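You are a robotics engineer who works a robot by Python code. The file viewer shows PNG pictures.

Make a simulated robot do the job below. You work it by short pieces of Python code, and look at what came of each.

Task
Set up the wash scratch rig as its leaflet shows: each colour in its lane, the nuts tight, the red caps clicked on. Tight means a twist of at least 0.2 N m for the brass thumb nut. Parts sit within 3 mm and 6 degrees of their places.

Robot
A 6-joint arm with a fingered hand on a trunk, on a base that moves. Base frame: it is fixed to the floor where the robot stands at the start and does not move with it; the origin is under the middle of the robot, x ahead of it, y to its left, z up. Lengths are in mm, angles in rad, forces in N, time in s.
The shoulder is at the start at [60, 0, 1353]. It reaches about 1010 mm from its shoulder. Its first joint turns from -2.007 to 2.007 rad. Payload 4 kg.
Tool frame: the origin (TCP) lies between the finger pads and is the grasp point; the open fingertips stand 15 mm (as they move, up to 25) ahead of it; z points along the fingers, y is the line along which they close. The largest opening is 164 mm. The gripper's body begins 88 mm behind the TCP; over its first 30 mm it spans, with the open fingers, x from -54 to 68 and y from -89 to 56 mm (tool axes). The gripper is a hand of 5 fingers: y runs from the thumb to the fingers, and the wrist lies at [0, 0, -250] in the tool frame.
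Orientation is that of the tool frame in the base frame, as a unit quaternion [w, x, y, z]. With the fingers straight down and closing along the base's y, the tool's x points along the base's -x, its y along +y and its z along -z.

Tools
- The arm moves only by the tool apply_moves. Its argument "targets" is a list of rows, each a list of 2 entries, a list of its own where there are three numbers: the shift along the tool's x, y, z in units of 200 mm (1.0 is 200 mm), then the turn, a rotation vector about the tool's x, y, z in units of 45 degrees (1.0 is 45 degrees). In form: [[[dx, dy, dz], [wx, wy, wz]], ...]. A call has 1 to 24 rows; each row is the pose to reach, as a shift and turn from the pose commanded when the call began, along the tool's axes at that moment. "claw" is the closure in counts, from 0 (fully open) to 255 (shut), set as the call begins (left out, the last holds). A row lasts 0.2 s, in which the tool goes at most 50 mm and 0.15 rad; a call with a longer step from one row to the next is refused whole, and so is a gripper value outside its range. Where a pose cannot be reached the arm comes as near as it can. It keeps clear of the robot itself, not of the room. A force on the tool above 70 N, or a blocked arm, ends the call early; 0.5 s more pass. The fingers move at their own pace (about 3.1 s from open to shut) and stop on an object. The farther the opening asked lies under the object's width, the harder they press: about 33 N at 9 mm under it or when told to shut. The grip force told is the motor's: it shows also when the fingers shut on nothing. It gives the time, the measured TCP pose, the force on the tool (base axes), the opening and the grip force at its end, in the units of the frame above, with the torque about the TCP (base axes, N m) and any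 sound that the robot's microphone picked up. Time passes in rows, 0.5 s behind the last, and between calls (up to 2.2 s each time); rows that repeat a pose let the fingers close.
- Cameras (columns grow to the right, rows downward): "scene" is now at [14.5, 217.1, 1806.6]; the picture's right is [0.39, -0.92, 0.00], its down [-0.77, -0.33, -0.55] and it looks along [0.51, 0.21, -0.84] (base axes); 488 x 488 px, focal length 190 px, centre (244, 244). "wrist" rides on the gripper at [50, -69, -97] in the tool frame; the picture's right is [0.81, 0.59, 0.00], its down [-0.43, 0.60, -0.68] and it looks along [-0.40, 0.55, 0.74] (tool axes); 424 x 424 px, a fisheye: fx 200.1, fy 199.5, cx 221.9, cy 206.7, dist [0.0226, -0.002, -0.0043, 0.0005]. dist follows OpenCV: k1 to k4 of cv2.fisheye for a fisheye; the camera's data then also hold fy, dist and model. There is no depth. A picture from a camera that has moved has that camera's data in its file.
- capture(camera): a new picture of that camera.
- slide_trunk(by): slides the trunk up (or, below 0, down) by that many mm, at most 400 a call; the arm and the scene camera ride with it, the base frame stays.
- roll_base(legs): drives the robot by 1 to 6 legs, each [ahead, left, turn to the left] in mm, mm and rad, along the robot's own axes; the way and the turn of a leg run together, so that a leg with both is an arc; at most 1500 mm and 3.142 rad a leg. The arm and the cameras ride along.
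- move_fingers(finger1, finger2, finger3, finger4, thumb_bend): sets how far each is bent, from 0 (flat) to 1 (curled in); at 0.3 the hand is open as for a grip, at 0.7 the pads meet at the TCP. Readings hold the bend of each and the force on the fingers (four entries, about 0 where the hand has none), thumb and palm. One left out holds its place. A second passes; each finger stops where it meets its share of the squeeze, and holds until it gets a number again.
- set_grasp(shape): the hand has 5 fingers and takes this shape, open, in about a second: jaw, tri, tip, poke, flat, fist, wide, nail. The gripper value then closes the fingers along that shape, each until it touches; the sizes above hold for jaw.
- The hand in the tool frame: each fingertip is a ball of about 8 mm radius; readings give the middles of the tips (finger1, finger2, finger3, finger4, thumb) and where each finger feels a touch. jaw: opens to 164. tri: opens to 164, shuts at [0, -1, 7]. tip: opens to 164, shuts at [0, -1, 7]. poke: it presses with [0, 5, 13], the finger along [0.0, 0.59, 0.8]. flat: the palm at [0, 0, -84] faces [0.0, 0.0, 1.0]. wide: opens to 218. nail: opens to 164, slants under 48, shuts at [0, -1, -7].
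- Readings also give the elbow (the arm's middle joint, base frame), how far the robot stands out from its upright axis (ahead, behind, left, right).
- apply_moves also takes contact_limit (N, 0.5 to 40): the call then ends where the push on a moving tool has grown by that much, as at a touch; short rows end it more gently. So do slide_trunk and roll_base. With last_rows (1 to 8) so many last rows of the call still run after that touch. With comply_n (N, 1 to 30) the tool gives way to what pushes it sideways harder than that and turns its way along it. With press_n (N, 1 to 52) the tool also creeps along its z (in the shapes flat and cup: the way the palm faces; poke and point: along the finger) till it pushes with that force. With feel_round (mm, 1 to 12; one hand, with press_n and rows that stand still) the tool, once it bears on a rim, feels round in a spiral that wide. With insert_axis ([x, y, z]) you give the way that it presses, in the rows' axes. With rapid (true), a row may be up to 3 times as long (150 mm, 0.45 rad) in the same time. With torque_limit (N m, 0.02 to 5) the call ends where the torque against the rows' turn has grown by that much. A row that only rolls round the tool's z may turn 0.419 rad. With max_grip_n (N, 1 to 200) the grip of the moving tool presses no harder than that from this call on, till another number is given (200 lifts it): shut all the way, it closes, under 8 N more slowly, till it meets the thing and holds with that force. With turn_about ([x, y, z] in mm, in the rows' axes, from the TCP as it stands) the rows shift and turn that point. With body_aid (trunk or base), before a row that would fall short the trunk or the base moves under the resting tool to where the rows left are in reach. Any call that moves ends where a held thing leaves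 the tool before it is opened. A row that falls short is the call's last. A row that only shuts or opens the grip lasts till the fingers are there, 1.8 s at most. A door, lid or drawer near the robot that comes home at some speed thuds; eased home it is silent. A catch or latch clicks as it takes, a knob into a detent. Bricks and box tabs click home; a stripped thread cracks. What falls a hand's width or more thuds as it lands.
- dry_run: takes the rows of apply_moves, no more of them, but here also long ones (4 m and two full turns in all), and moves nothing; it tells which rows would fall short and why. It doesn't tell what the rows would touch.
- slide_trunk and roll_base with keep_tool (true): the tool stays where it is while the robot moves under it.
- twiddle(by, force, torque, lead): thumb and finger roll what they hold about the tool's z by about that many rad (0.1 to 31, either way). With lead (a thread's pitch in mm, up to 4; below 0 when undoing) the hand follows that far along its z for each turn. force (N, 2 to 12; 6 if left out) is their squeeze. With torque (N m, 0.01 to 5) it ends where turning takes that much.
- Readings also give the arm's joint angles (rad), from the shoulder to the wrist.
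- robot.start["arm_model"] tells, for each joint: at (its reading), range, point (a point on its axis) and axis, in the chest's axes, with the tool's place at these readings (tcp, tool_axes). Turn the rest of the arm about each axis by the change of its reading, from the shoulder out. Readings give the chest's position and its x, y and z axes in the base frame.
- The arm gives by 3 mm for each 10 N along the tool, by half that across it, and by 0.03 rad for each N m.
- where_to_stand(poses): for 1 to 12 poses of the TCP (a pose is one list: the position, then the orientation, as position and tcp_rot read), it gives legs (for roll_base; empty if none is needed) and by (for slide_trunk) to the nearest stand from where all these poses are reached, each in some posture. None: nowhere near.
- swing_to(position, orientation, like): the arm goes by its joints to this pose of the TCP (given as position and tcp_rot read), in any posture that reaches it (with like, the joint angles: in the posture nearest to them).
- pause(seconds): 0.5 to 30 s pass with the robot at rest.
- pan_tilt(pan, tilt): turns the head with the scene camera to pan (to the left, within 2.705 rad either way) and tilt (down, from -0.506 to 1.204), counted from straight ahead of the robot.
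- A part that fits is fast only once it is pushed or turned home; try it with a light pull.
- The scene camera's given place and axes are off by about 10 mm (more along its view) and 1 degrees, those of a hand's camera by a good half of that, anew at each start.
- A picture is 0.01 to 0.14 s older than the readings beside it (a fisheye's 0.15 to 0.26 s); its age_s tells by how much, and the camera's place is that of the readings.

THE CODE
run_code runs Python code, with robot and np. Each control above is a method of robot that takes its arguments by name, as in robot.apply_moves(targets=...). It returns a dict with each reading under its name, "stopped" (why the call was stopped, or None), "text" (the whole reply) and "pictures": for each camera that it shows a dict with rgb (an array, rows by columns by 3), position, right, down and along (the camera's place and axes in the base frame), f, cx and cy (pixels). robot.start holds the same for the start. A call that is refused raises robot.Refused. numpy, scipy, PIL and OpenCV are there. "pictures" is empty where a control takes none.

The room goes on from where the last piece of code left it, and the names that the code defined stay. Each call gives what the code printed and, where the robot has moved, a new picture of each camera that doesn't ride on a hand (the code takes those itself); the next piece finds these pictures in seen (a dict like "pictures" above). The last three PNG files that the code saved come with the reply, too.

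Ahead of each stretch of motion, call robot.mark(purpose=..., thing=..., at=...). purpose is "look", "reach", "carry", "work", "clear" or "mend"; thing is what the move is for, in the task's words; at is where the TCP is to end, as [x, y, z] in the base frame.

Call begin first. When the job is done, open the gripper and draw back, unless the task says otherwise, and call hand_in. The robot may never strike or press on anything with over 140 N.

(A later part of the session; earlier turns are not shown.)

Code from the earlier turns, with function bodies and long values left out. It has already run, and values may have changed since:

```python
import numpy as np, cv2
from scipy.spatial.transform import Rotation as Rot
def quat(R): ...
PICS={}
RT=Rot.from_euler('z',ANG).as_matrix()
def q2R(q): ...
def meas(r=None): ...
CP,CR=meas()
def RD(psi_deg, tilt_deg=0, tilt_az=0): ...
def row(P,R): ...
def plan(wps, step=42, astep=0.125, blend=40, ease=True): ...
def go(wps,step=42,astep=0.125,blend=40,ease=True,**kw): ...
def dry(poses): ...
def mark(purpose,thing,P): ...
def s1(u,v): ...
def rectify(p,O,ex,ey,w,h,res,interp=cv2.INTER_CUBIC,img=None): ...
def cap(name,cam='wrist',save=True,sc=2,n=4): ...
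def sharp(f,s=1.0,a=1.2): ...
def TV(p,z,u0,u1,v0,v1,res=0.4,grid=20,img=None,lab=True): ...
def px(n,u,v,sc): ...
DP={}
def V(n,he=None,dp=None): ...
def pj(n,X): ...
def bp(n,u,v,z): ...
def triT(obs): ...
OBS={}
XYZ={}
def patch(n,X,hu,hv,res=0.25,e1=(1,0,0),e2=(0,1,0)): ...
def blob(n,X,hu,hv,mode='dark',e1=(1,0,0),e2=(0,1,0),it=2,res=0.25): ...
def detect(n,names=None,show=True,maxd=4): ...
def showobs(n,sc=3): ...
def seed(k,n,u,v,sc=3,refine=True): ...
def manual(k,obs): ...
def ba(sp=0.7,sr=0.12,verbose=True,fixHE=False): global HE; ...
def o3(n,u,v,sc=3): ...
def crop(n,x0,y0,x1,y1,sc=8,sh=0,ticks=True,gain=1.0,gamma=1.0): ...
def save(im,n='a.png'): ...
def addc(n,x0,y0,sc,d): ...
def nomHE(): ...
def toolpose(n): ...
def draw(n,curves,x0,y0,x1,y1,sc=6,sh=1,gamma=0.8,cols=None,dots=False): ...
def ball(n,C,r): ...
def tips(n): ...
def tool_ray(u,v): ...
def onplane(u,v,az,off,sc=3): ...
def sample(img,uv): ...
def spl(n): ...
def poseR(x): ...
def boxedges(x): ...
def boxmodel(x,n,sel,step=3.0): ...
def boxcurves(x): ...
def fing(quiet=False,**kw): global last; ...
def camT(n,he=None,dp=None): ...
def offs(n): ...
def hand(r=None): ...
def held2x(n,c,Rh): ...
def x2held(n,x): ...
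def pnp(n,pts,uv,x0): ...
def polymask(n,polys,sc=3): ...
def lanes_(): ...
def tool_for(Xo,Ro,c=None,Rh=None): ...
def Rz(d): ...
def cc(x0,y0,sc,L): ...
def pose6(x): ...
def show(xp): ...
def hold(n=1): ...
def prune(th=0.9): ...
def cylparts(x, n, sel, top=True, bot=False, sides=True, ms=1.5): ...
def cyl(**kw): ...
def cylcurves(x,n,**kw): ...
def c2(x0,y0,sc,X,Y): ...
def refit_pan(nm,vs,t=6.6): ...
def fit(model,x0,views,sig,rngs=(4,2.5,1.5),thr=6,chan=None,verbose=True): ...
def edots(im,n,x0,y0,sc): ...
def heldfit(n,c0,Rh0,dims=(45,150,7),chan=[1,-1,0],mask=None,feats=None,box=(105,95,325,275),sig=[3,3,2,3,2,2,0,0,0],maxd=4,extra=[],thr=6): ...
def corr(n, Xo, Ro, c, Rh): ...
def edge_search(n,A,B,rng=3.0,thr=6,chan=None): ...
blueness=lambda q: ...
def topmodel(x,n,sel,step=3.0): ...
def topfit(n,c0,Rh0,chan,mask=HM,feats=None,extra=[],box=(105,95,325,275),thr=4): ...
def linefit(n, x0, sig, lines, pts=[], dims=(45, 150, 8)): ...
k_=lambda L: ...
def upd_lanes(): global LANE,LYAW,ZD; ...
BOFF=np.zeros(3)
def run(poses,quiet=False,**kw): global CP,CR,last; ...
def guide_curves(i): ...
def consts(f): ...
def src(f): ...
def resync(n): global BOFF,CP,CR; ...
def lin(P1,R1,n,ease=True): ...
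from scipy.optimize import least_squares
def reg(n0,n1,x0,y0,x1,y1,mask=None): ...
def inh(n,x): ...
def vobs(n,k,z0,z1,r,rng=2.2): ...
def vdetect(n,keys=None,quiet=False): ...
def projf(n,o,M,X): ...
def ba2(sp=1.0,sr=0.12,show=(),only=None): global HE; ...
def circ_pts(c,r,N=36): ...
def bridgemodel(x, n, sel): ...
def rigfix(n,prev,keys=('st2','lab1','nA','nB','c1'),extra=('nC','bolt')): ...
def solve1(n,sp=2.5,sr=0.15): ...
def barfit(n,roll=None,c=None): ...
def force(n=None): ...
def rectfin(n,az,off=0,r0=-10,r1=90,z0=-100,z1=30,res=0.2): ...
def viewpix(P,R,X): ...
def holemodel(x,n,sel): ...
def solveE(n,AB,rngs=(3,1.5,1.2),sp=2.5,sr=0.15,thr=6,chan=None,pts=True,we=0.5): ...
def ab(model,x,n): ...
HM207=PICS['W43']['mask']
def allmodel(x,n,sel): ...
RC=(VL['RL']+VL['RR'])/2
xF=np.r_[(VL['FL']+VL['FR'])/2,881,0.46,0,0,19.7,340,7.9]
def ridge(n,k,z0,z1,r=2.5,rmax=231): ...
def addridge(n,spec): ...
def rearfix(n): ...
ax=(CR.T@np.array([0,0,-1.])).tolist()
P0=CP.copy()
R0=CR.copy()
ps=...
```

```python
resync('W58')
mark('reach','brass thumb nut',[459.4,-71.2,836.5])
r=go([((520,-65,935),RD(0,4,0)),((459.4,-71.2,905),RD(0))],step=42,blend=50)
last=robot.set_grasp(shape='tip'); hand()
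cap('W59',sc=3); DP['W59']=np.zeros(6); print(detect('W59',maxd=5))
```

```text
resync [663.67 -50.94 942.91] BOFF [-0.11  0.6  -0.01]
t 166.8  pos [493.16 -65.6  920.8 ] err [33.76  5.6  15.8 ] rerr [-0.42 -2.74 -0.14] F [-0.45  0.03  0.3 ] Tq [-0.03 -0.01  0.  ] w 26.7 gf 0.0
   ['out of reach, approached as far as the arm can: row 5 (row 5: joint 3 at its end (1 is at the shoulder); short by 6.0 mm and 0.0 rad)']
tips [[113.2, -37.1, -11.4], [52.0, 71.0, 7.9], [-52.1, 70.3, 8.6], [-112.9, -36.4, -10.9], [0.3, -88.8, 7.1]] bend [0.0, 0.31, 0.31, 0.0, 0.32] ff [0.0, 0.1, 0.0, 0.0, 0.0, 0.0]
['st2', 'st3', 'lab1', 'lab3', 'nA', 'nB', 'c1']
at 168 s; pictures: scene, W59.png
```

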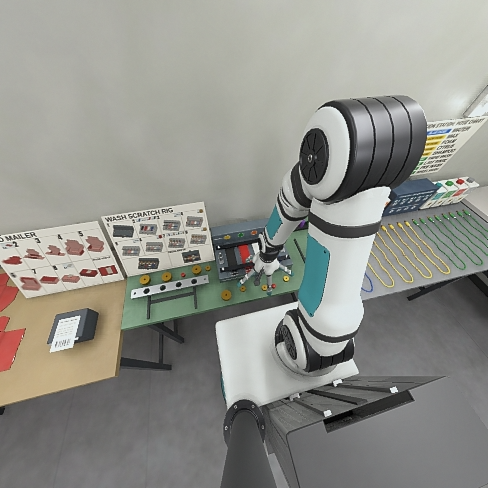

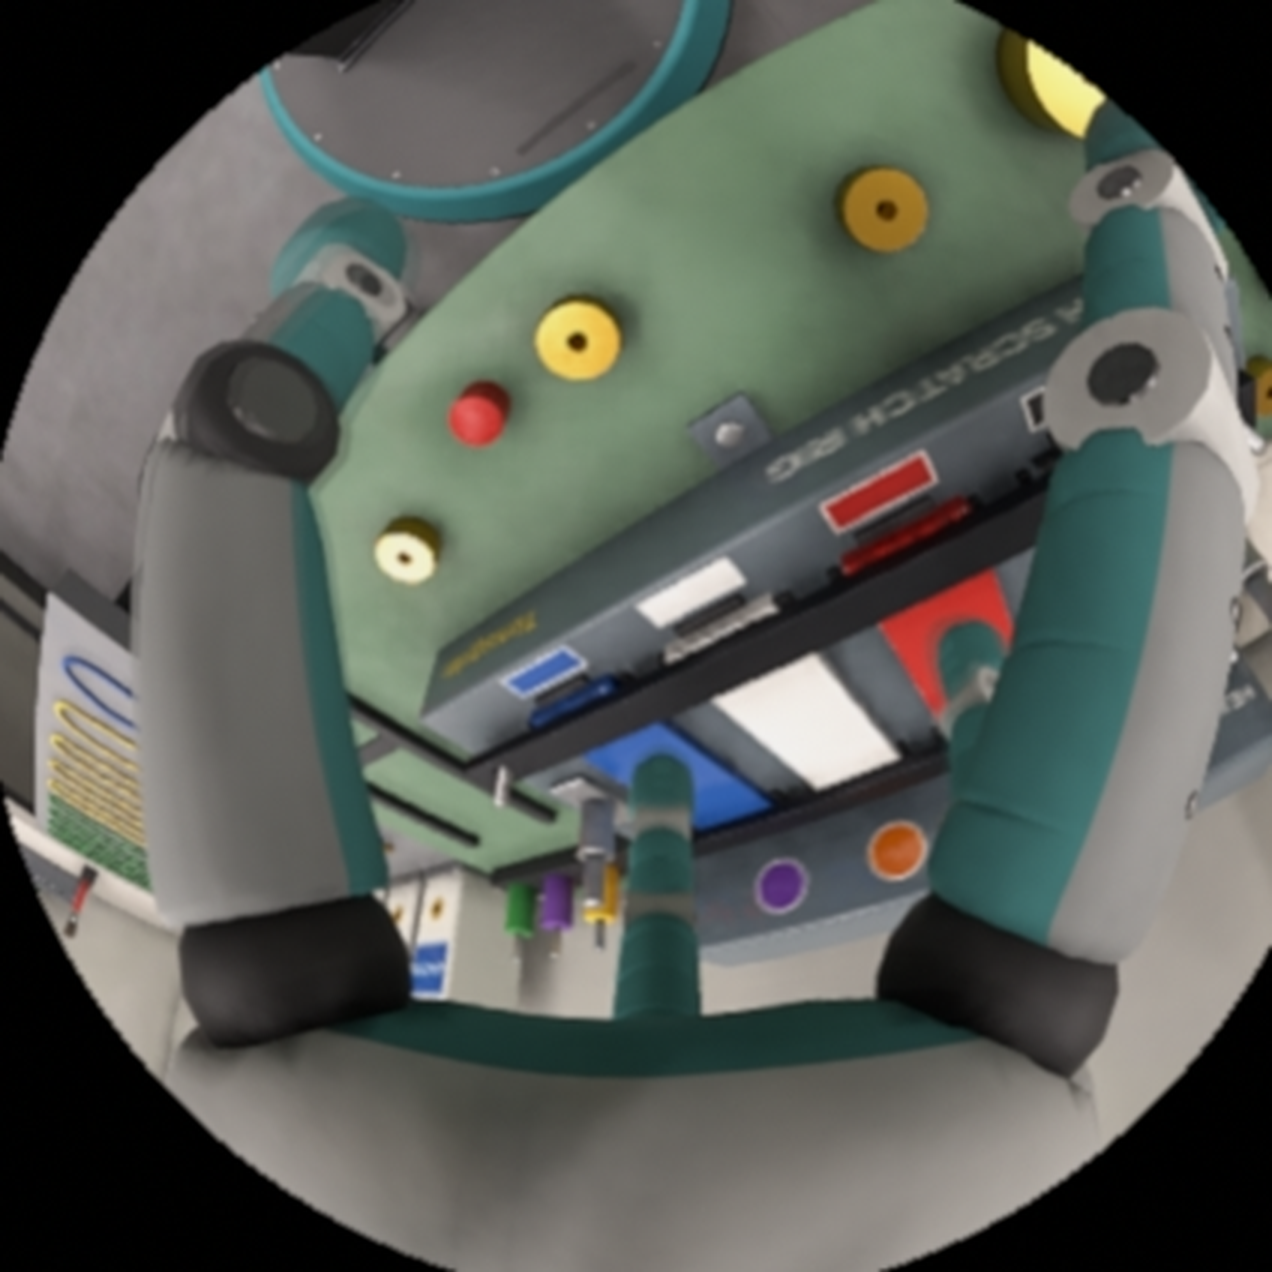

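```python
print(last['text'])
am=robot.start['arm_model']; print(am)
def R2q(R):
    q=Rot.from_matrix(R).as_quat(); return [float(q[3]),float(q[0]),float(q[1]),float(q[2])]
def wts(ps):
    return robot.where_to_stand(poses=[[list(map(float,RT@np.array(P,float))),R2q(RT@R)] for P,R in ps])
ps=[((459,-71,836),RD(0)),((459,-71,920),RD(0)),((458,-116,836),RD(0)),((476,28,920),RD(0)),((773,-424,880),RD(0)),((773,-424,960),RD(0)),((613,471,835),RD(0)),((693,-207,890),RD(0,15,0)),((691,103,890),RD(0,15,0))]
try:
    r=wts(ps); print(r['text'])
except Exception as e: print(e)
```

```text
time: 167.7
position: [457.9, 195.4, 920.8]
tcp_rot: [0.014, 0.496, 0.868, 0.018]
ft_force: [-0.2, 0.4, -0.3]
wrist_torque: [-0.01, -0.01, -0.01]
gripper_width: 155.0
finger_force: 0.1
shape: tip
bend: [0.0, 0.31, 0.31, 0.0, 0.32]
finger forces: [0.0, 0.1, 0.0, 0.0, 0.0, 0.0]
fingertips: [[113.2, -37.1, -11.4], [52.0, 71.0, 7.9], [-52.1, 70.3, 8.6], [-112.9, -36.4, -10.9], [0.3, -88.8, 7.1]]
joint angles: [0.012, 0.3, 0.0, 2.562, -0.028, 0.234, 0.037]
elbow: [318.4, 111.1, 1545.9]
trunk travel left (down, up): [-751.0, 239.0]
robot x, y, heading: [148.1, 7.7, 0.559]
stands out: [448.0, 330.0, 316.0, 308.0]
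chest position: [147.7, 9.1, 1222.4]
chest axes: [[0.8487, 0.5288, -0.0008], [-0.5288, 0.8487, -0.0008], [0.0003, 0.0012, 1.0]]
head pan, tilt: [-0.25, 0.949]
{'at': [0.22166, 0.23353, 0.0, 2.06123, -0.00017, 0.84666, -1.79228], 'range': [[-1.95477, 1.95477], [-0.31416, 2.70526], [0.0, 0.0], [0.03491, 2.56563], [-2.86234, 2.86234], [-1.41372, 1.41372], [-3.00197, 3.00197]], 'point': [[58.6, -0.7, -99.6], [58.5, -0.7, 0.4], [82.3, -6.2, 103.4], [174.8, -27.2, 334.7], [294.5, -54.1, 278.3], [495.6, -99.3, 96.4], [495.7, -99.3, 26.4]], 'axis': [[0.0011, 0.0005, -1.0], [0.2198, 0.9755, 0.0008], [0.0, 0.0, 0.0], [0.2198, 0.9755, 0.0008], [0.7316, -0.1643, -0.6617], [0.2197, 0.9756, 0.0007], [0.0011, 0.0005, -1.0]], 'slides': [False, False, False, False, False, False, False], 'tcp': [495.9, -99.2, -153.6], 'tool_axes': [[-1.0, 0.0, -0.0011], [0.0, 1.0, 0.0005], [0.0011, 0.0005, -1.0]]}
a pose must be a list of 7 entries
at 168 s; pictures: none, as the robot has not moved
```

```python
def wts(ps):
    return robot.where_to_stand(poses=[list(map(float,RT@np.array(P,float)))+R2q(RT@R) for P,R in ps])
print(wts(ps)['text'])
AP=np.array(am['point']);AX=np.array(am['axis']);A0=np.array(am['at']);AR=np.array(am['range'])
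TA=np.array(am['tool_axes']).T
def fk(q,cp,cR):
    P=np.array(am['tcp'],float);R=TA.copy()
    for i in range(6,-1,-1):
        if i==2: continue
        M=Rot.from_rotvec(AX[i]/np.linalg.norm(AX[i])*(q[i]-A0[i])).as_matrix(); P=AP[i]+M@(P-AP[i]); R=M@R
    return RT.T@(cp+cR@P),RT.T@cR@R
print([k for k in last.keys()])
cpos=np.array([147.7,9.1,1222.4]); cRm=np.array([[0.8487,0.5288,-0.0008],[-0.5288,0.8487,-0.0008],[0.0003,0.0012,1.0]]).T
q0=np.array([0.012,0.3,0,2.562,-0.028,0.234,0.037]); print(fk(q0,cpos,cRm),meas())
def ik(P,R,dz=0,q=None,cp=None):
    cp=(cpos if cp is None else cp)+[0,0,dz]; fr=[0,1,3,4,5,6]; q=(np.array([0,0.5,0,2.0,0,0.6,0]) if q is None else q).copy()
    def res(x):
        q[fr]=x; p,r=fk(q,cp,cRm); return np.r_[p-P,200*Rot.from_matrix(r.T@R).as_rotvec()]
    s=least_squares(res,np.clip(q[fr],AR[fr,0]+1e-3,AR[fr,1]-1e-3),bounds=(AR[fr,0],AR[fr,1])); q[fr]=s.x; return q.round(2),round(float(np.linalg.norm(s.fun)),1)
for dz in (0,60,110,150):
    print(dz)
    for P,R in ps: print('  ',P,*ik(np.array(P,float),R,dz))
```

```text
legs: [[75.0, 0.0, 0.0]]
by: 200.0
['stopped', 'text', 'time', 'position', 'tcp_rot', 'ft_force', 'wrist_torque', 'gripper_width', 'finger_force', 'shape', 'bend', 'finger forces', 'fingertips', 'joint angles', 'elbow', 'trunk travel left (down, up)', 'robot x, y, heading', 'stands out', 'chest position', 'chest axes', 'head pan, tilt', 'pictures']
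(array([492.1 , -65.54, 920.82]), array([[-0.  ,  1.  ,  0.05],
       [ 1.  ,  0.  , -0.01],
       [-0.01,  0.05, -1.  ]])) (array([493.54, -65.36, 920.8 ]), array([[ 0.  ,  1.  ,  0.05],
       [ 1.  , -0.  , -0.01],
       [-0.01,  0.05, -1.  ]]))
0
   (459, -71, 836) [ 0.04  0.61  0.    2.54 -0.03 -0.01  0.01] 0.0
   (459, -71, 920) [ 0.04  0.31  0.    2.57  0.    0.32 -0.02] 12.5
   (458, -116, 836) [ 0.2   0.61  0.    2.53  0.75  0.   -0.94] 0.0
   (476, 28, 920) [-0.3   0.32  0.    2.53  0.    0.29  0.32] 0.0
   (773, -424, 880) [ 0.57  1.13  0.    1.08  0.    0.93 -0.55] 0.0
   (773, -424, 960) [ 0.57  0.99  0.    1.12  0.    1.03 -0.55] 0.0
   (613, 471, 835) [-0.88  1.22  0.    1.03  0.    0.89  0.9 ] 0.0
   (693, -207, 890) [ 0.33  0.66  0.    2.03  0.37  0.22 -0.66] 0.0
   (691, 103, 890) [-0.35  0.67  0.    2.   -0.4   0.24  0.75] 0.0
60
   (459, -71, 836) [ 0.04  0.83  0.    2.45 -0.   -0.14 -0.01] 0.0
   (459, -71, 920) [ 0.04  0.51  0.    2.57  0.    0.07 -0.02] 1.5
   (458, -116, 836) [ 0.2   0.83  0.    2.44 -0.   -0.13 -0.18] 0.0
   (476, 28, 920) [-0.3   0.53  0.    2.48  0.    0.12  0.32] 0.0
   (773, -424, 880) [ 0.57  1.25  0.    1.01  0.    0.88 -0.55] 0.0
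   (773, -424, 960) [ 0.57  1.09  0.    1.1   0.    0.96 -0.55] 0.0
   (613, 471, 835) [-0.88  1.36  0.    0.93  0.    0.86  0.9 ] 0.0
   (693, -207, 890) [ 0.33  0.81  0.    1.97  0.65  0.13 -0.94] 0.0
   (691, 103, 890) [-0.35  0.82  0.    1.95 -0.64  0.16  1.  ] 0.0
110
   (459, -71, 836) [ 0.04  1.01  0.    2.36 -0.   -0.22 -0.01] 0.0
   (459, -71, 920) [ 0.04  0.71  0.    2.51 -0.   -0.07 -0.01] 0.0
   (458, -116, 836) [ 0.2   1.    0.    2.35 -0.   -0.21 -0.18] 0.0
   (476, 28, 920) [-0.3   0.71  0.    2.42  0.06  0.    0.26] 0.0
   (773, -424, 880) [ 0.57  1.37  0.    0.92  0.    0.85 -0.55] 0.0
   (773, -424, 960) [ 0.57  1.19  0.    1.05  0.    0.9  -0.55] 0.0
   (613, 471, 835) [-0.88  1.49  0.    0.8   0.    0.85  0.9 ] 0.0
   (693, -207, 890) [ 0.33  0.94  0.    1.91  1.14  0.09 -1.44] 0.0
   (691, 103, 890) [-0.35  0.95  0.    1.89 -1.01  0.11  1.37] 0.0
150
   (459, -71, 836) [ 0.04  1.13  0.    2.27 -0.   -0.26 -0.01] 0.0
   (459, -71, 920) [ 0.04  0.85  0.    2.44 -0.   -0.15 -0.01] 0.0
   (458, -116, 836) [ 0.2   1.13  0.    2.26 -0.   -0.25 -0.18] 0.0
   (476, 28, 920) [-0.3   0.85  0.    2.36 -0.   -0.07  0.32] 0.0
   (773, -424, 880) [ 0.57  1.47  0.    0.82  0.    0.85 -0.55] 0.0
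   (773, -424, 960) [ 0.57  1.27  0.    1.    0.    0.87 -0.55] 0.0
   (613, 471, 835) [-0.88  1.62  0.    0.65  0.    0.87  0.9 ] 0.0
   (693, -207, 890) [ 0.33  1.05  0.    1.85 -1.47 -0.08  1.17] 0.0
   (691, 103, 890) [-0.35  1.06  0.    1.82  1.74 -0.1  -1.38] 0.0
at 168 s; pictures: scene
```

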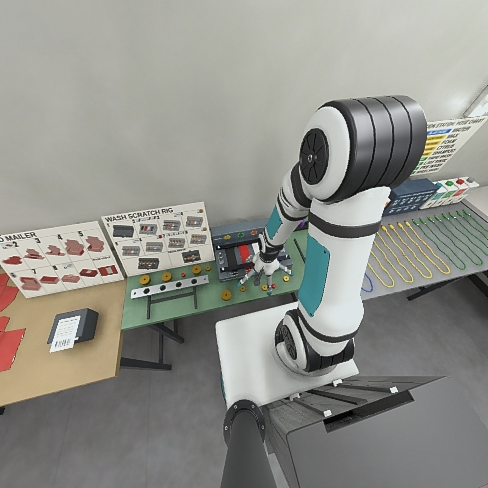

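```python
hd=np.array([np.cos(0.559),np.sin(0.559),0])
ps2=ps+[((569,-208,890),RD(0)),((567,102,890),RD(0)),((481,-185,836),RD(0)),((552,348,845),RD(0)),((460,111,836),RD(0))]
for back,dz in ((50,0),(55,-40),(65,-60)):
    print(back,dz)
    for P,R in ps2: print('  ',P,*ik(np.array(P,float),R,dz,cp=cpos-back*hd))
```

```text
50 0
   (459, -71, 836) [ 0.03  0.63  0.    2.41  0.    0.1  -0.01] 0.0
   (459, -71, 920) [ 0.03  0.34  0.    2.48  0.    0.32 -0.01] 0.0
   (458, -116, 836) [ 0.17  0.63  0.    2.4   0.    0.1  -0.15] 0.0
   (476, 28, 920) [-0.26  0.39  0.    2.39  0.    0.36  0.28] 0.0
   (773, -424, 880) [ 0.53  1.29  0.    0.76  0.    1.09 -0.51] 0.0
   (773, -424, 960) [ 0.53  1.15  0.    0.82  0.    1.17 -0.51] 0.0
   (613, 471, 835) [-0.83  1.34  0.    0.78  0.    1.02  0.85] 0.0
   (693, -207, 890) [ 0.3   0.74  0.    1.86  0.24  0.3  -0.5 ] 0.0
   (691, 103, 890) [-0.32  0.75  0.    1.84 -0.28  0.32  0.59] 0.0
   (569, -208, 890) [ 0.34  0.63  0.    2.06  0.    0.46 -0.32] 0.0
   (567, 102, 890) [-0.36  0.64  0.    2.03  0.    0.47  0.38] 0.0
   (481, -185, 836) [ 0.35  0.67  0.    2.29  0.    0.18 -0.33] 0.0
   (552, 348, 845) [-0.77  0.96  0.    1.54  0.    0.65  0.79] 0.0
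   (460, 111, 836) [-0.49  0.67  0.    2.28  0.    0.2   0.51] 0.0
55 -40
   (459, -71, 836) [ 0.03  0.5   0.    2.44  0.    0.21 -0.01] 0.0
   (459, -71, 920) [ 0.03  0.22  0.    2.48  0.    0.44 -0.01] 0.0
   (458, -116, 836) [ 0.17  0.5   0.    2.43  0.    0.21 -0.15] 0.0
   (476, 28, 920) [-0.25  0.28  0.    2.39  0.    0.48  0.27] 0.0
   (773, -424, 880) [ 0.53  1.24  0.    0.76  0.    1.15 -0.51] 0.0
   (773, -424, 960) [ 0.53  1.12  0.    0.77  0.    1.25 -0.51] 0.0
   (613, 471, 835) [-0.82  1.27  0.    0.81  0.    1.06  0.85] 0.0
   (693, -207, 890) [ 0.3   0.66  0.    1.87  0.19  0.37 -0.45] 0.0
   (691, 103, 890) [-0.31  0.67  0.    1.84 -0.22  0.39  0.53] 0.0
   (569, -208, 890) [ 0.33  0.54  0.    2.06  0.    0.54 -0.31] 0.0
   (567, 102, 890) [-0.35  0.55  0.    2.04  0.    0.56  0.38] 0.0
   (481, -185, 836) [ 0.35  0.55  0.    2.32  0.    0.28 -0.33] 0.0
   (552, 348, 845) [-0.76  0.88  0.    1.55  0.    0.71  0.78] 0.0
   (460, 111, 836) [-0.48  0.55  0.    2.3   0.    0.29  0.5 ] 0.0
65 -60
   (459, -71, 836) [ 0.03  0.44  0.    2.42  0.    0.27 -0.01] 0.0
   (459, -71, 920) [ 0.03  0.18  0.    2.45  0.    0.51 -0.01] 0.0
   (458, -116, 836) [ 0.16  0.45  0.    2.42  0.    0.28 -0.14] 0.0
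   (476, 28, 920) [-0.25  0.24  0.    2.36  0.    0.54  0.27] 0.0
   (773, -424, 880) [ 0.52  1.25  0.    0.68  0.    1.21 -0.5 ] 0.0
   (773, -424, 960) [ 0.52  1.15  0.    0.67  0.    1.32 -0.5 ] 0.0
   (613, 471, 835) [-0.81  1.27  0.    0.77  0.    1.11  0.84] 0.0
   (693, -207, 890) [ 0.29  0.63  0.    1.84  0.17  0.42 -0.41] 0.0
   (691, 103, 890) [-0.31  0.65  0.    1.81 -0.2   0.44  0.5 ] 0.0
   (569, -208, 890) [ 0.33  0.51  0.    2.04  0.    0.6  -0.3 ] 0.0
   (567, 102, 890) [-0.35  0.52  0.    2.01  0.    0.61  0.37] 0.0
   (481, -185, 836) [ 0.34  0.5   0.    2.3   0.    0.34 -0.32] 0.0
   (552, 348, 845) [-0.75  0.86  0.    1.53  0.    0.75  0.77] 0.0
   (460, 111, 836) [-0.47  0.51  0.    2.29  0.    0.35  0.49] 0.0
at 168 s; pictures: none, as the robot has not moved
```

```python
solve1('W59'); resync('W59')
last=robot.roll_base(legs=[[-52,0,0]]); print(last['stopped'],meas()[0],last['robot x, y, heading'])
last=robot.slide_trunk(by=-35); print(last['stopped'],meas()[0],last['chest position'],last['chest axes'],last['joint angles'])
CP,CR=meas(); CP=CP-BOFF
cap('W60',sc=3); DP['W60']=DP['W59'].copy(); print(detect('W60',names=['nA','nB','c1','lab1','lab3','st2','st3','st1'],maxd=10))
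```

```text
W59 TCP [493.45 -65.8  920.63] rot [-0.35 -2.62 -0.  ] off [34.05  5.4  15.63] sd [0.2  0.23 0.32] res {'st2': 0.1, 'st3': 0.2, 'lab1': 0.2, 'lab3': 0.1, 'nA': 0.2, 'nB': 0.3, 'c1': 0.0} []
resync [493.45 -65.8  920.63] BOFF [0.09 0.44 0.17]
None [441.32 -65.8  919.9 ] [104.2, -20.6, 0.558]
None [441.06 -68.2  886.3 ] [104.7, -18.0, 1188.0] [[0.8488, 0.5287, -0.0008], [-0.5287, 0.8488, -0.0008], [0.0002, 0.0011, 1.0]] [0.016, 0.298, 0.0, 2.56, -0.021, 0.237, 0.028]
['st3', 'lab3', 'nA', 'nB', 'c1']
at 170 s; pictures: scene, W60.png
```

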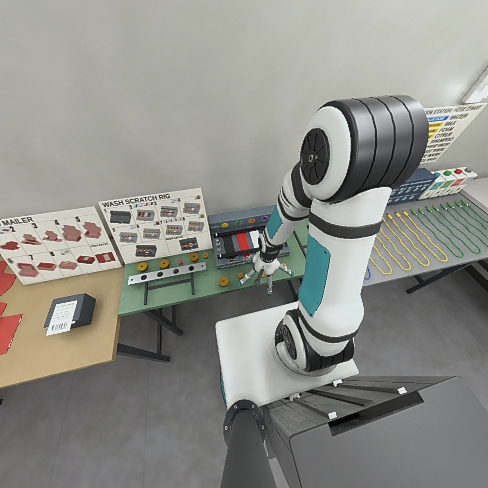

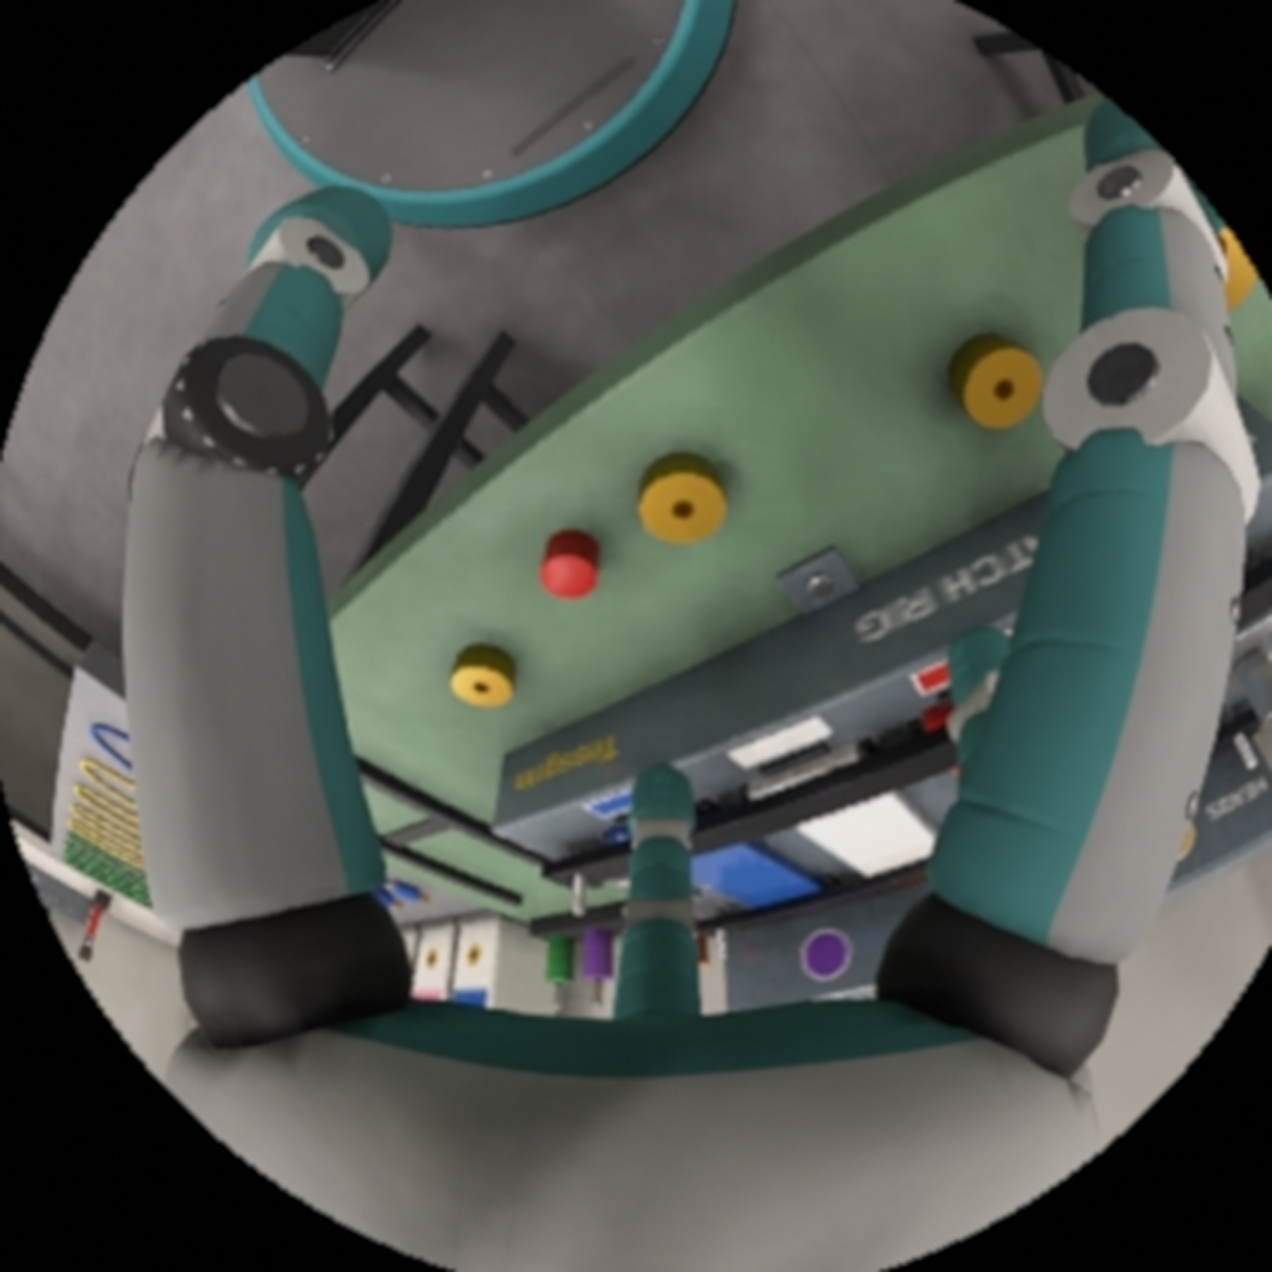

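```python
OBS['lab3'].pop('W60',None)
seed('nC','W60',1004,389,refine=False); seed('nC','W59',886,210,refine=False)
solve1('W60',sp=4,sr=.25); solve1('W59')
src(cylparts)
NUT={}
for k in ['nA','nB','nC']:
    NUT[k]=fit(cyl(),np.r_[XYZ[k][:2],833,13.5,12],['W59','W60'],[2,2,3,2,3],rngs=(3,2,1.2),thr=6)
CAPX=fit(cyl(),np.r_[XYZ['c1'][:2],838,8.5,17],['W59','W60'],[2,2,4,2,4],rngs=(3,2,1.2),thr=6)
cvs=sum([cylcurves(x,'W60') for x in list(NUT.values())+[CAPX]],[])
save(draw('W60',cvs,140,100,360,250,sc=6,gamma=0.7,dots=True),'a.png')
```

```text
W60 TCP [442.31 -67.28 886.14] rot [-0.08 -0.01  0.02] off [1.34 1.37 0.01] sd [0.22 0.29 0.32] res {'st3': 0.0, 'nA': 0.3, 'nB': 0.3, 'c1': 0.1, 'nC': 0.1} []
W59 TCP [493.42 -65.8  920.65] rot [-0.35 -2.63  0.01] off [34.02  5.4  15.65] sd [0.17 0.22 0.25] res {'st2': 0.1, 'st3': 0.2, 'lab1': 0.2, 'lab3': 0.0, 'nA': 0.2, 'nB': 0.2, 'c1': 0.0, 'nC': 0.1} []

11: 
13: np array (0, 0, 1.0) () ->ax 
14: len x () 5 [bool(>)] IF_FALSE np array np tan np radians x 5 [] () () np tan np radians x 6 [] () () 1 () ->ax ax np linalg norm ax () [/=] ->ax 
15: np array x None 3 () ->T x 3 [] ->r x 4 [] ->L 
16: cylparts n n [bool(!=)] IF_TRUE sel IF_NOT_NONE camT n () 0 [] cylparts ->o n cylparts ->n 
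17: cylparts o ->o, o T [-] ->d, d ax [@] ->h, d h ax [*] [-] ->e1 np linalg norm e1 () ->D e1 D [/=] ->e1 np cross ax e1 () ->e2 np arccos min r D [/] 1 () () ->a0 
18: sel IF_NOT_NONE 
19: ->out 
20: sides IF_FALSE D r 1.5 [*] [bool(>)] IF_FALSE 
21: (-1, 1) ->s_ 
22: np arange 2 L 1.9 [-] ms () L [/] ->w, out append 0 s_, w () 
23: max 8 int np pi r [*] ms [/] 2 [*] () () ->k 
24: top IF_FALSE 
25: np linspace -0.92 0.92 k () ->w, out append 1 0 w () 
26: top 'full' [bool(==)] IF_FALSE 
27: np linspace -0.9 0.9 k () ->w, out append 3 0 w () 
28: bot IF_FALSE 
29: np linspace -0.9 0.9 k () ->w, out append 2 0 w () 
30: np array out () 
31: sel T ->ty ->s_, w 
32: np where ty 0 [==] s_, a0 [*] np where ty 1 [==] np pi w np pi a0 [-] [*] [+] w max a0 0.01 () [*] () () ->ang np where ty 0 [==] w L [*] np where ty 2 [==] L 0 () () ->z 
33: T ax e1 e2 r <code object <lambda> at 0x7f45bb8801a0, file "code47", line 33> ->f 
34: f ang z () f ang np where ty 0 [==] 0 0.05 () [+] z np where ty 0 [==] 0.3 0 () [+] () 
x [ 481.18 -185.92  831.03   12.65   12.  ] sd [0.3  0.57 0.55 0.18 3.  ] [('W59', 60, 0.09), ('W60', 61, 0.08)]
x [459.8  -71.5  830.85  12.66  12.  ] sd [0.18 0.18 0.43 0.11 3.  ] [('W59', 65, 0.07), ('W60', 62, 0.07)]
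x [476.73  28.33 831.02  12.54  12.  ] sd [0.22 0.14 0.42 0.1  3.  ] [('W59', 64, 0.07), ('W60', 58, 0.08)]
x [ 458.71 -115.86  832.03    9.24   17.  ] sd [0.19 0.3  0.49 0.1  4.  ] [('W59', 56, 0.08), ('W60', 56, 0.08)]
at 170 s; pictures: a.png
```

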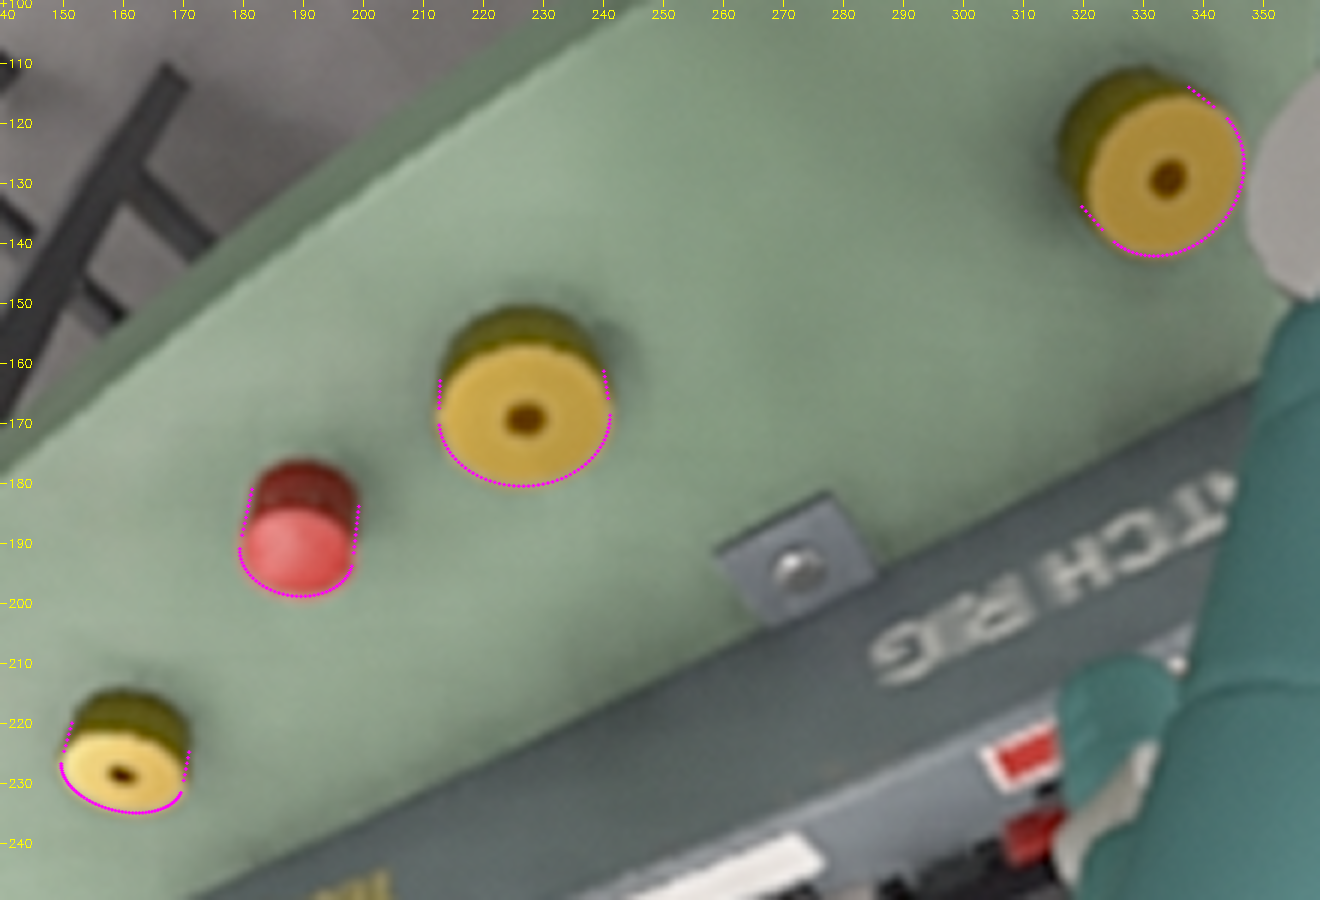

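```python
CF=cyl(top='full',bot=True)
for k in ['nA','nB','nC']:
    NUT[k]=fit(CF,np.r_[NUT[k][:4],10],['W59','W60'],[2,2,3,2,3],rngs=(2,1.2),thr=6)
CAPX=fit(CF,np.r_[CAPX[:2],835,9,14],['W59','W60'],[2,2,4,2,4],rngs=(3,2,1.2),thr=6)
for k in ['nB','nC']: fit(holemodel,np.r_[NUT[k][:3],2.5],['W59','W60'],[1,1,1,1],rngs=(1.5,1.),thr=4)
cvs=sum([cylcurves(x,'W60',top='full',bot=True) for x in list(NUT.values())+[CAPX]],[])
save(draw('W60',cvs,140,100,360,250,sc=6,gamma=0.7,dots=True),'a.png')
```

```text
x [ 481.23 -185.7   830.81   12.87   12.16] sd [0.19 0.36 0.34 0.08 0.18] [('W59', 167, 0.16), ('W60', 168, 0.09)]
x [459.7  -71.4  830.97  12.68  11.94] sd [0.12 0.1  0.27 0.05 0.25] [('W59', 154, 0.07), ('W60', 168, 0.08)]
x [476.41  28.1  831.17  12.69  12.51] sd [0.12 0.08 0.24 0.05 0.21] [('W59', 162, 0.07), ('W60', 164, 0.08)]
x [ 458.79 -115.85  831.92    9.26   13.39] sd [0.14 0.21 0.33 0.06 0.23] [('W59', 128, 0.08), ('W60', 128, 0.07)]
x [459.67 -71.32 831.31   2.85] sd [0.25 0.22 0.54 0.1 ] [('W59', 20, 0.08), ('W60', 20, 0.02)]
x [476.45  28.15 831.2    3.01] sd [0.28 0.19 0.51 0.09] [('W59', 20, 0.12), ('W60', 20, 0.0)]
at 170 s; pictures: a.png
```

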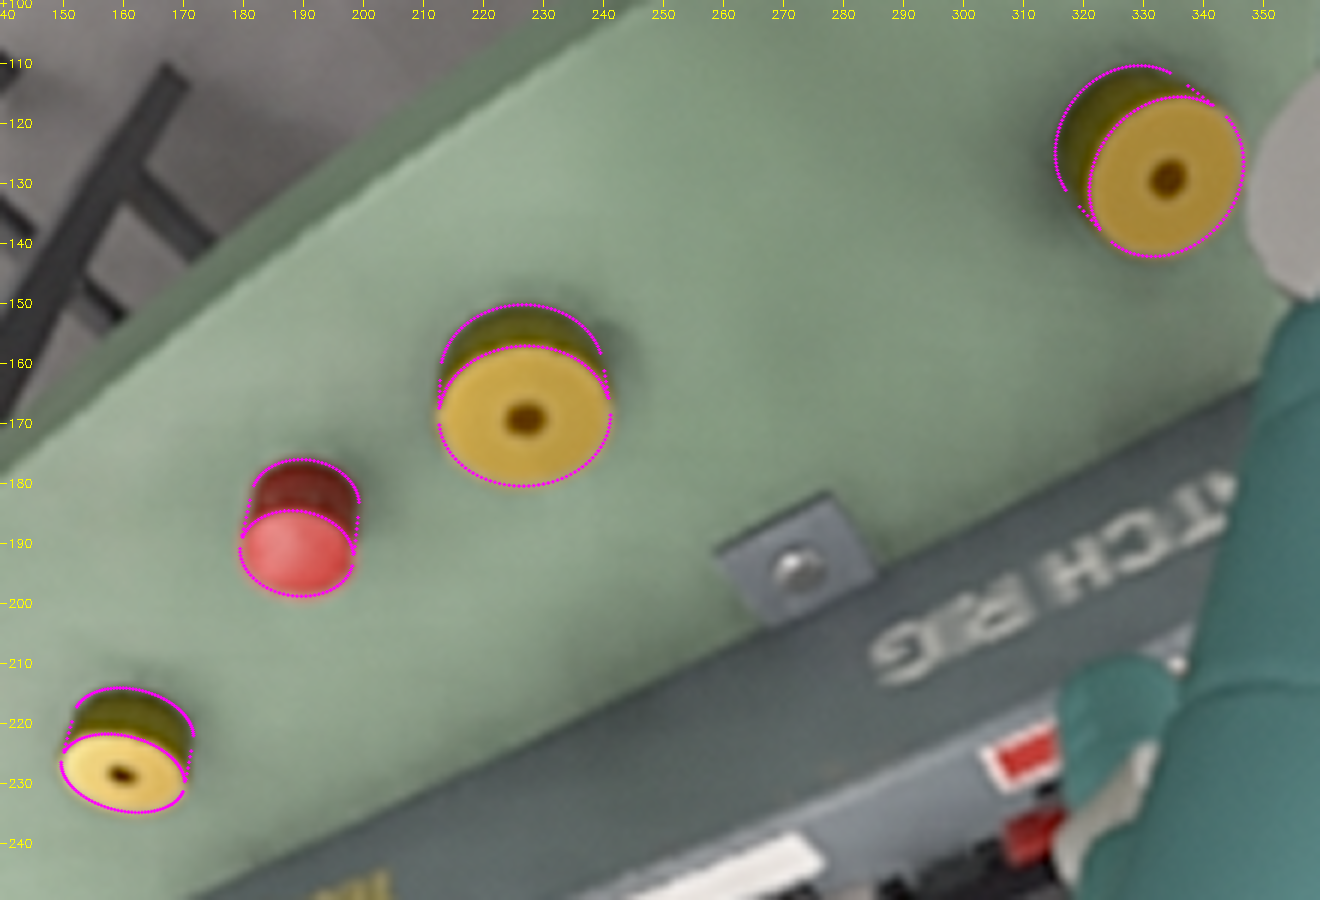

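```python
resync('W60')
Pn=np.r_[NUT['nB'][:2],849.5]
r=run(lin(Pn,RD(0),12),claw=207)
cap('W61',sc=3); DP['W61']=DP['W60'].copy(); PICS['W61']['mask']=HM207; hand()
def cab(x,n,**kw): 
    m=cyl(**kw); return ab(m,x,n)
def nutviews(n,keys,cap_=True):
    return [cab(NUT[k],n,top='full',bot=True) for k in keys]+([cab(CAPX,n,top='full',bot=True)] if cap_ else [])
print(detect('W61',names=['nA','nB','c1','lab3','st3','st2'],maxd=5))
solveE('W61',nutviews('W61',['nA','nB','nC']),rngs=(4,2,1.2))
```

```text
resync [442.31 -67.28 886.14] BOFF [-1.25 -0.92  0.16]
t 173.2  pos [460.23 -71.54 847.7 ] err [ 0.53 -0.14 -1.8 ] rerr [-0.14 -0.21  0.01] F [-0.33 -0.16 -0.1 ] Tq [0.02 0.02 0.01] w 33.2 gf 13.2
tips [[111.6, -35.6, -10.5], [11.8, 16.4, 5.7], [-12.2, 15.9, 4.8], [-112.0, -37.4, -10.0], [-0.3, -24.2, 4.5]] bend [0.0, 0.65, 0.65, 0.0, 0.61] ff [0.0, 0.0, 0.1, 0.0, 0.0, 0.0]
['lab3', 'nA', 'nB', 'c1']
W61 TCP [460.11 -71.78 848.5 ] rot [-0.06 -0.08  0.07] off [ 0.41 -0.38 -1.  ] sd [0.07 0.05 0.07] edges 541 0.16 {'lab3': 2.6, 'nA': 0.4, 'nB': 0.4, 'c1': 1.2}
at 173 s; pictures: scene, W61.png
```

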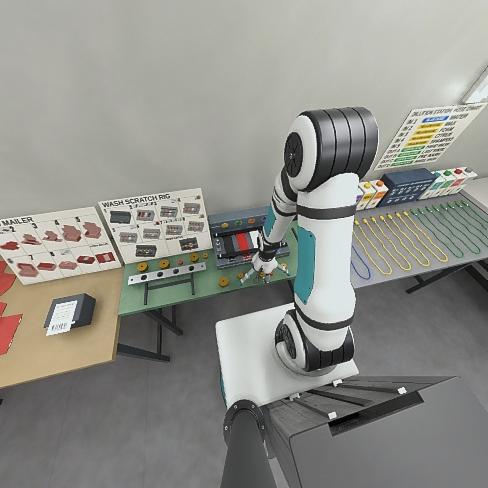

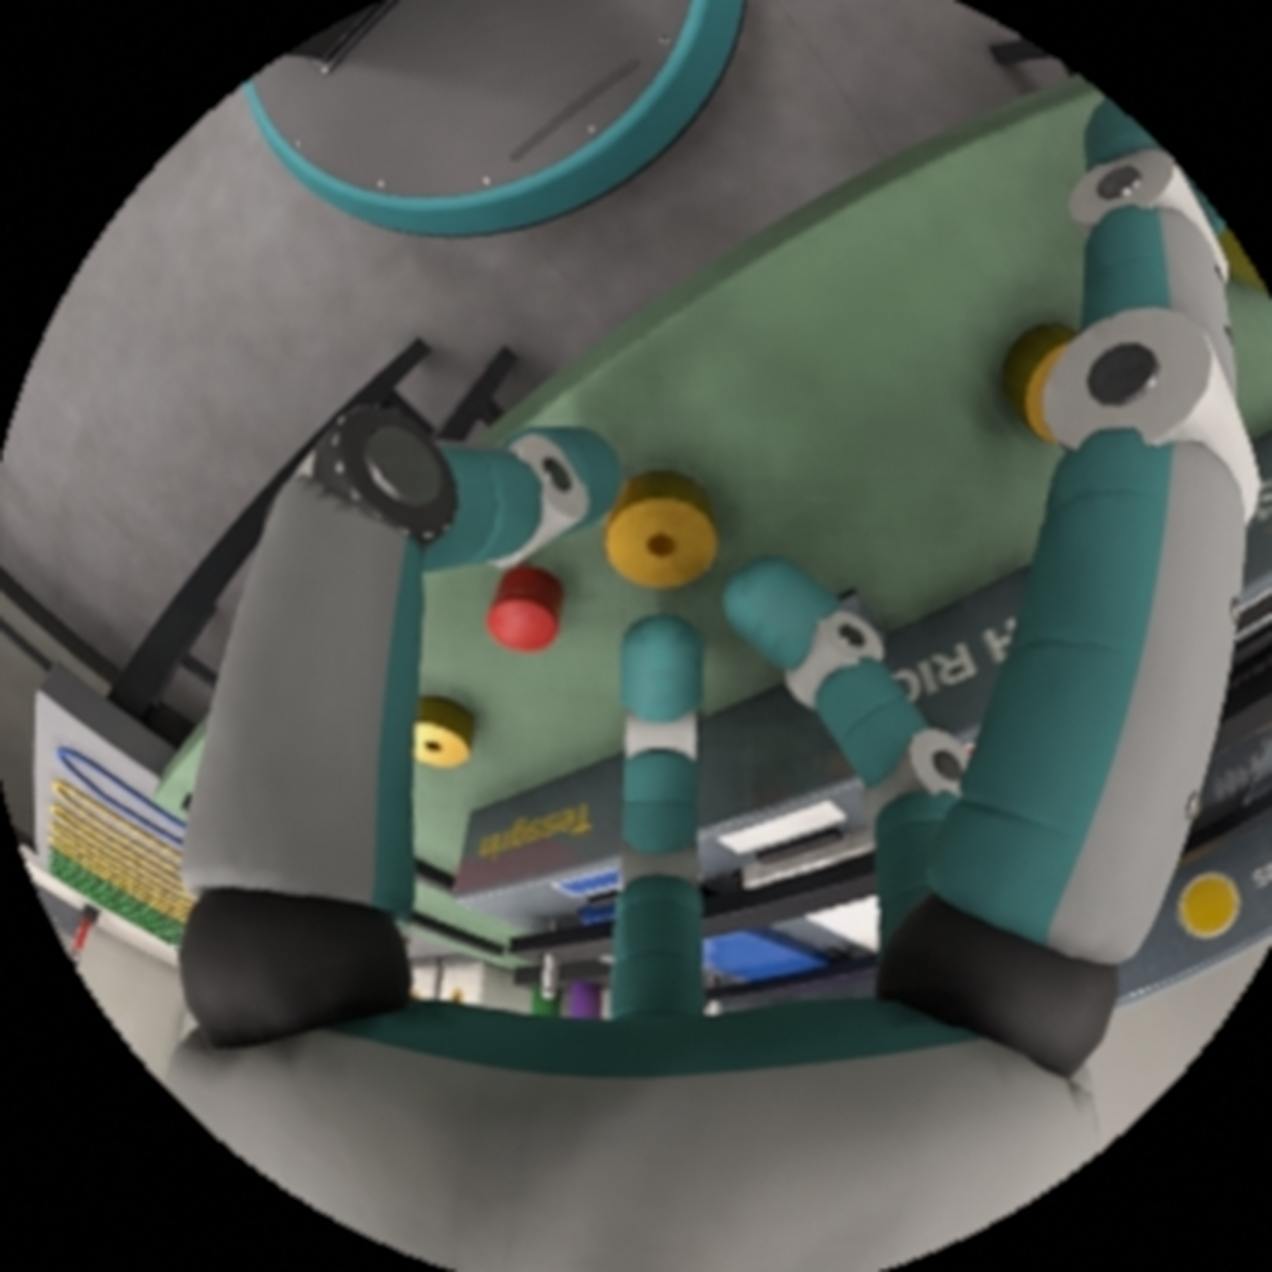

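```python
OBS['lab3'].pop('W61'); OBS['c1'].pop('W61')
resync('W61')
Pn=np.r_[NUT['nB'][:2]+[0.5,0],831.0]
ps=[(np.r_[Pn[:2],z],RD(0)) for z in (844,839.5,836.5,834.5,833,831.5)]
r=run(ps,contact_limit=4); hand()
cap('W62',sc=3); DP['W62']=DP['W61'].copy(); PICS['W62']['mask']=HM207
solveE('W62',nutviews('W62',['nA','nB']),rngs=(4,2,1.2))
```

```text
resync [460.11 -71.78 848.5 ] BOFF [ 0.12  0.24 -0.8 ]
t 174.7 STOP pos [460.84 -69.93 836.3 ] err [ 0.64  1.47 -0.8 ] rerr [-0.04 -0.16  0.01] F [-0.12 -0.4   0.5 ] Tq [0.02 0.02 0.03] w 31.8 gf 0.1
   ['touch: [-, -, -, -, [1.1, -24.4, 16.6]]', "stopped in row 5: the force on the tool changed by as much as was asked; the commanded pose now lies on the row's line, as far along as the tool got"]
tips [[113.4, -37.2, -11.4], [14.1, 18.8, 5.5], [-14.1, 19.2, 6.2], [-111.9, -35.2, -9.8], [-0.3, -23.3, 6.3]] bend [0.0, 0.63, 0.63, 0.0, 0.62] ff [0.0, 0.1, 0.1, 0.0, 0.4, 0.0]
W62 TCP [459.67 -70.32 834.72] rot [-0.26 -0.12  0.19] off [-0.53  1.08 -2.38] sd [0.13 0.12 0.21] edges 397 0.18 {}
at 175 s; pictures: scene, W62.png
```

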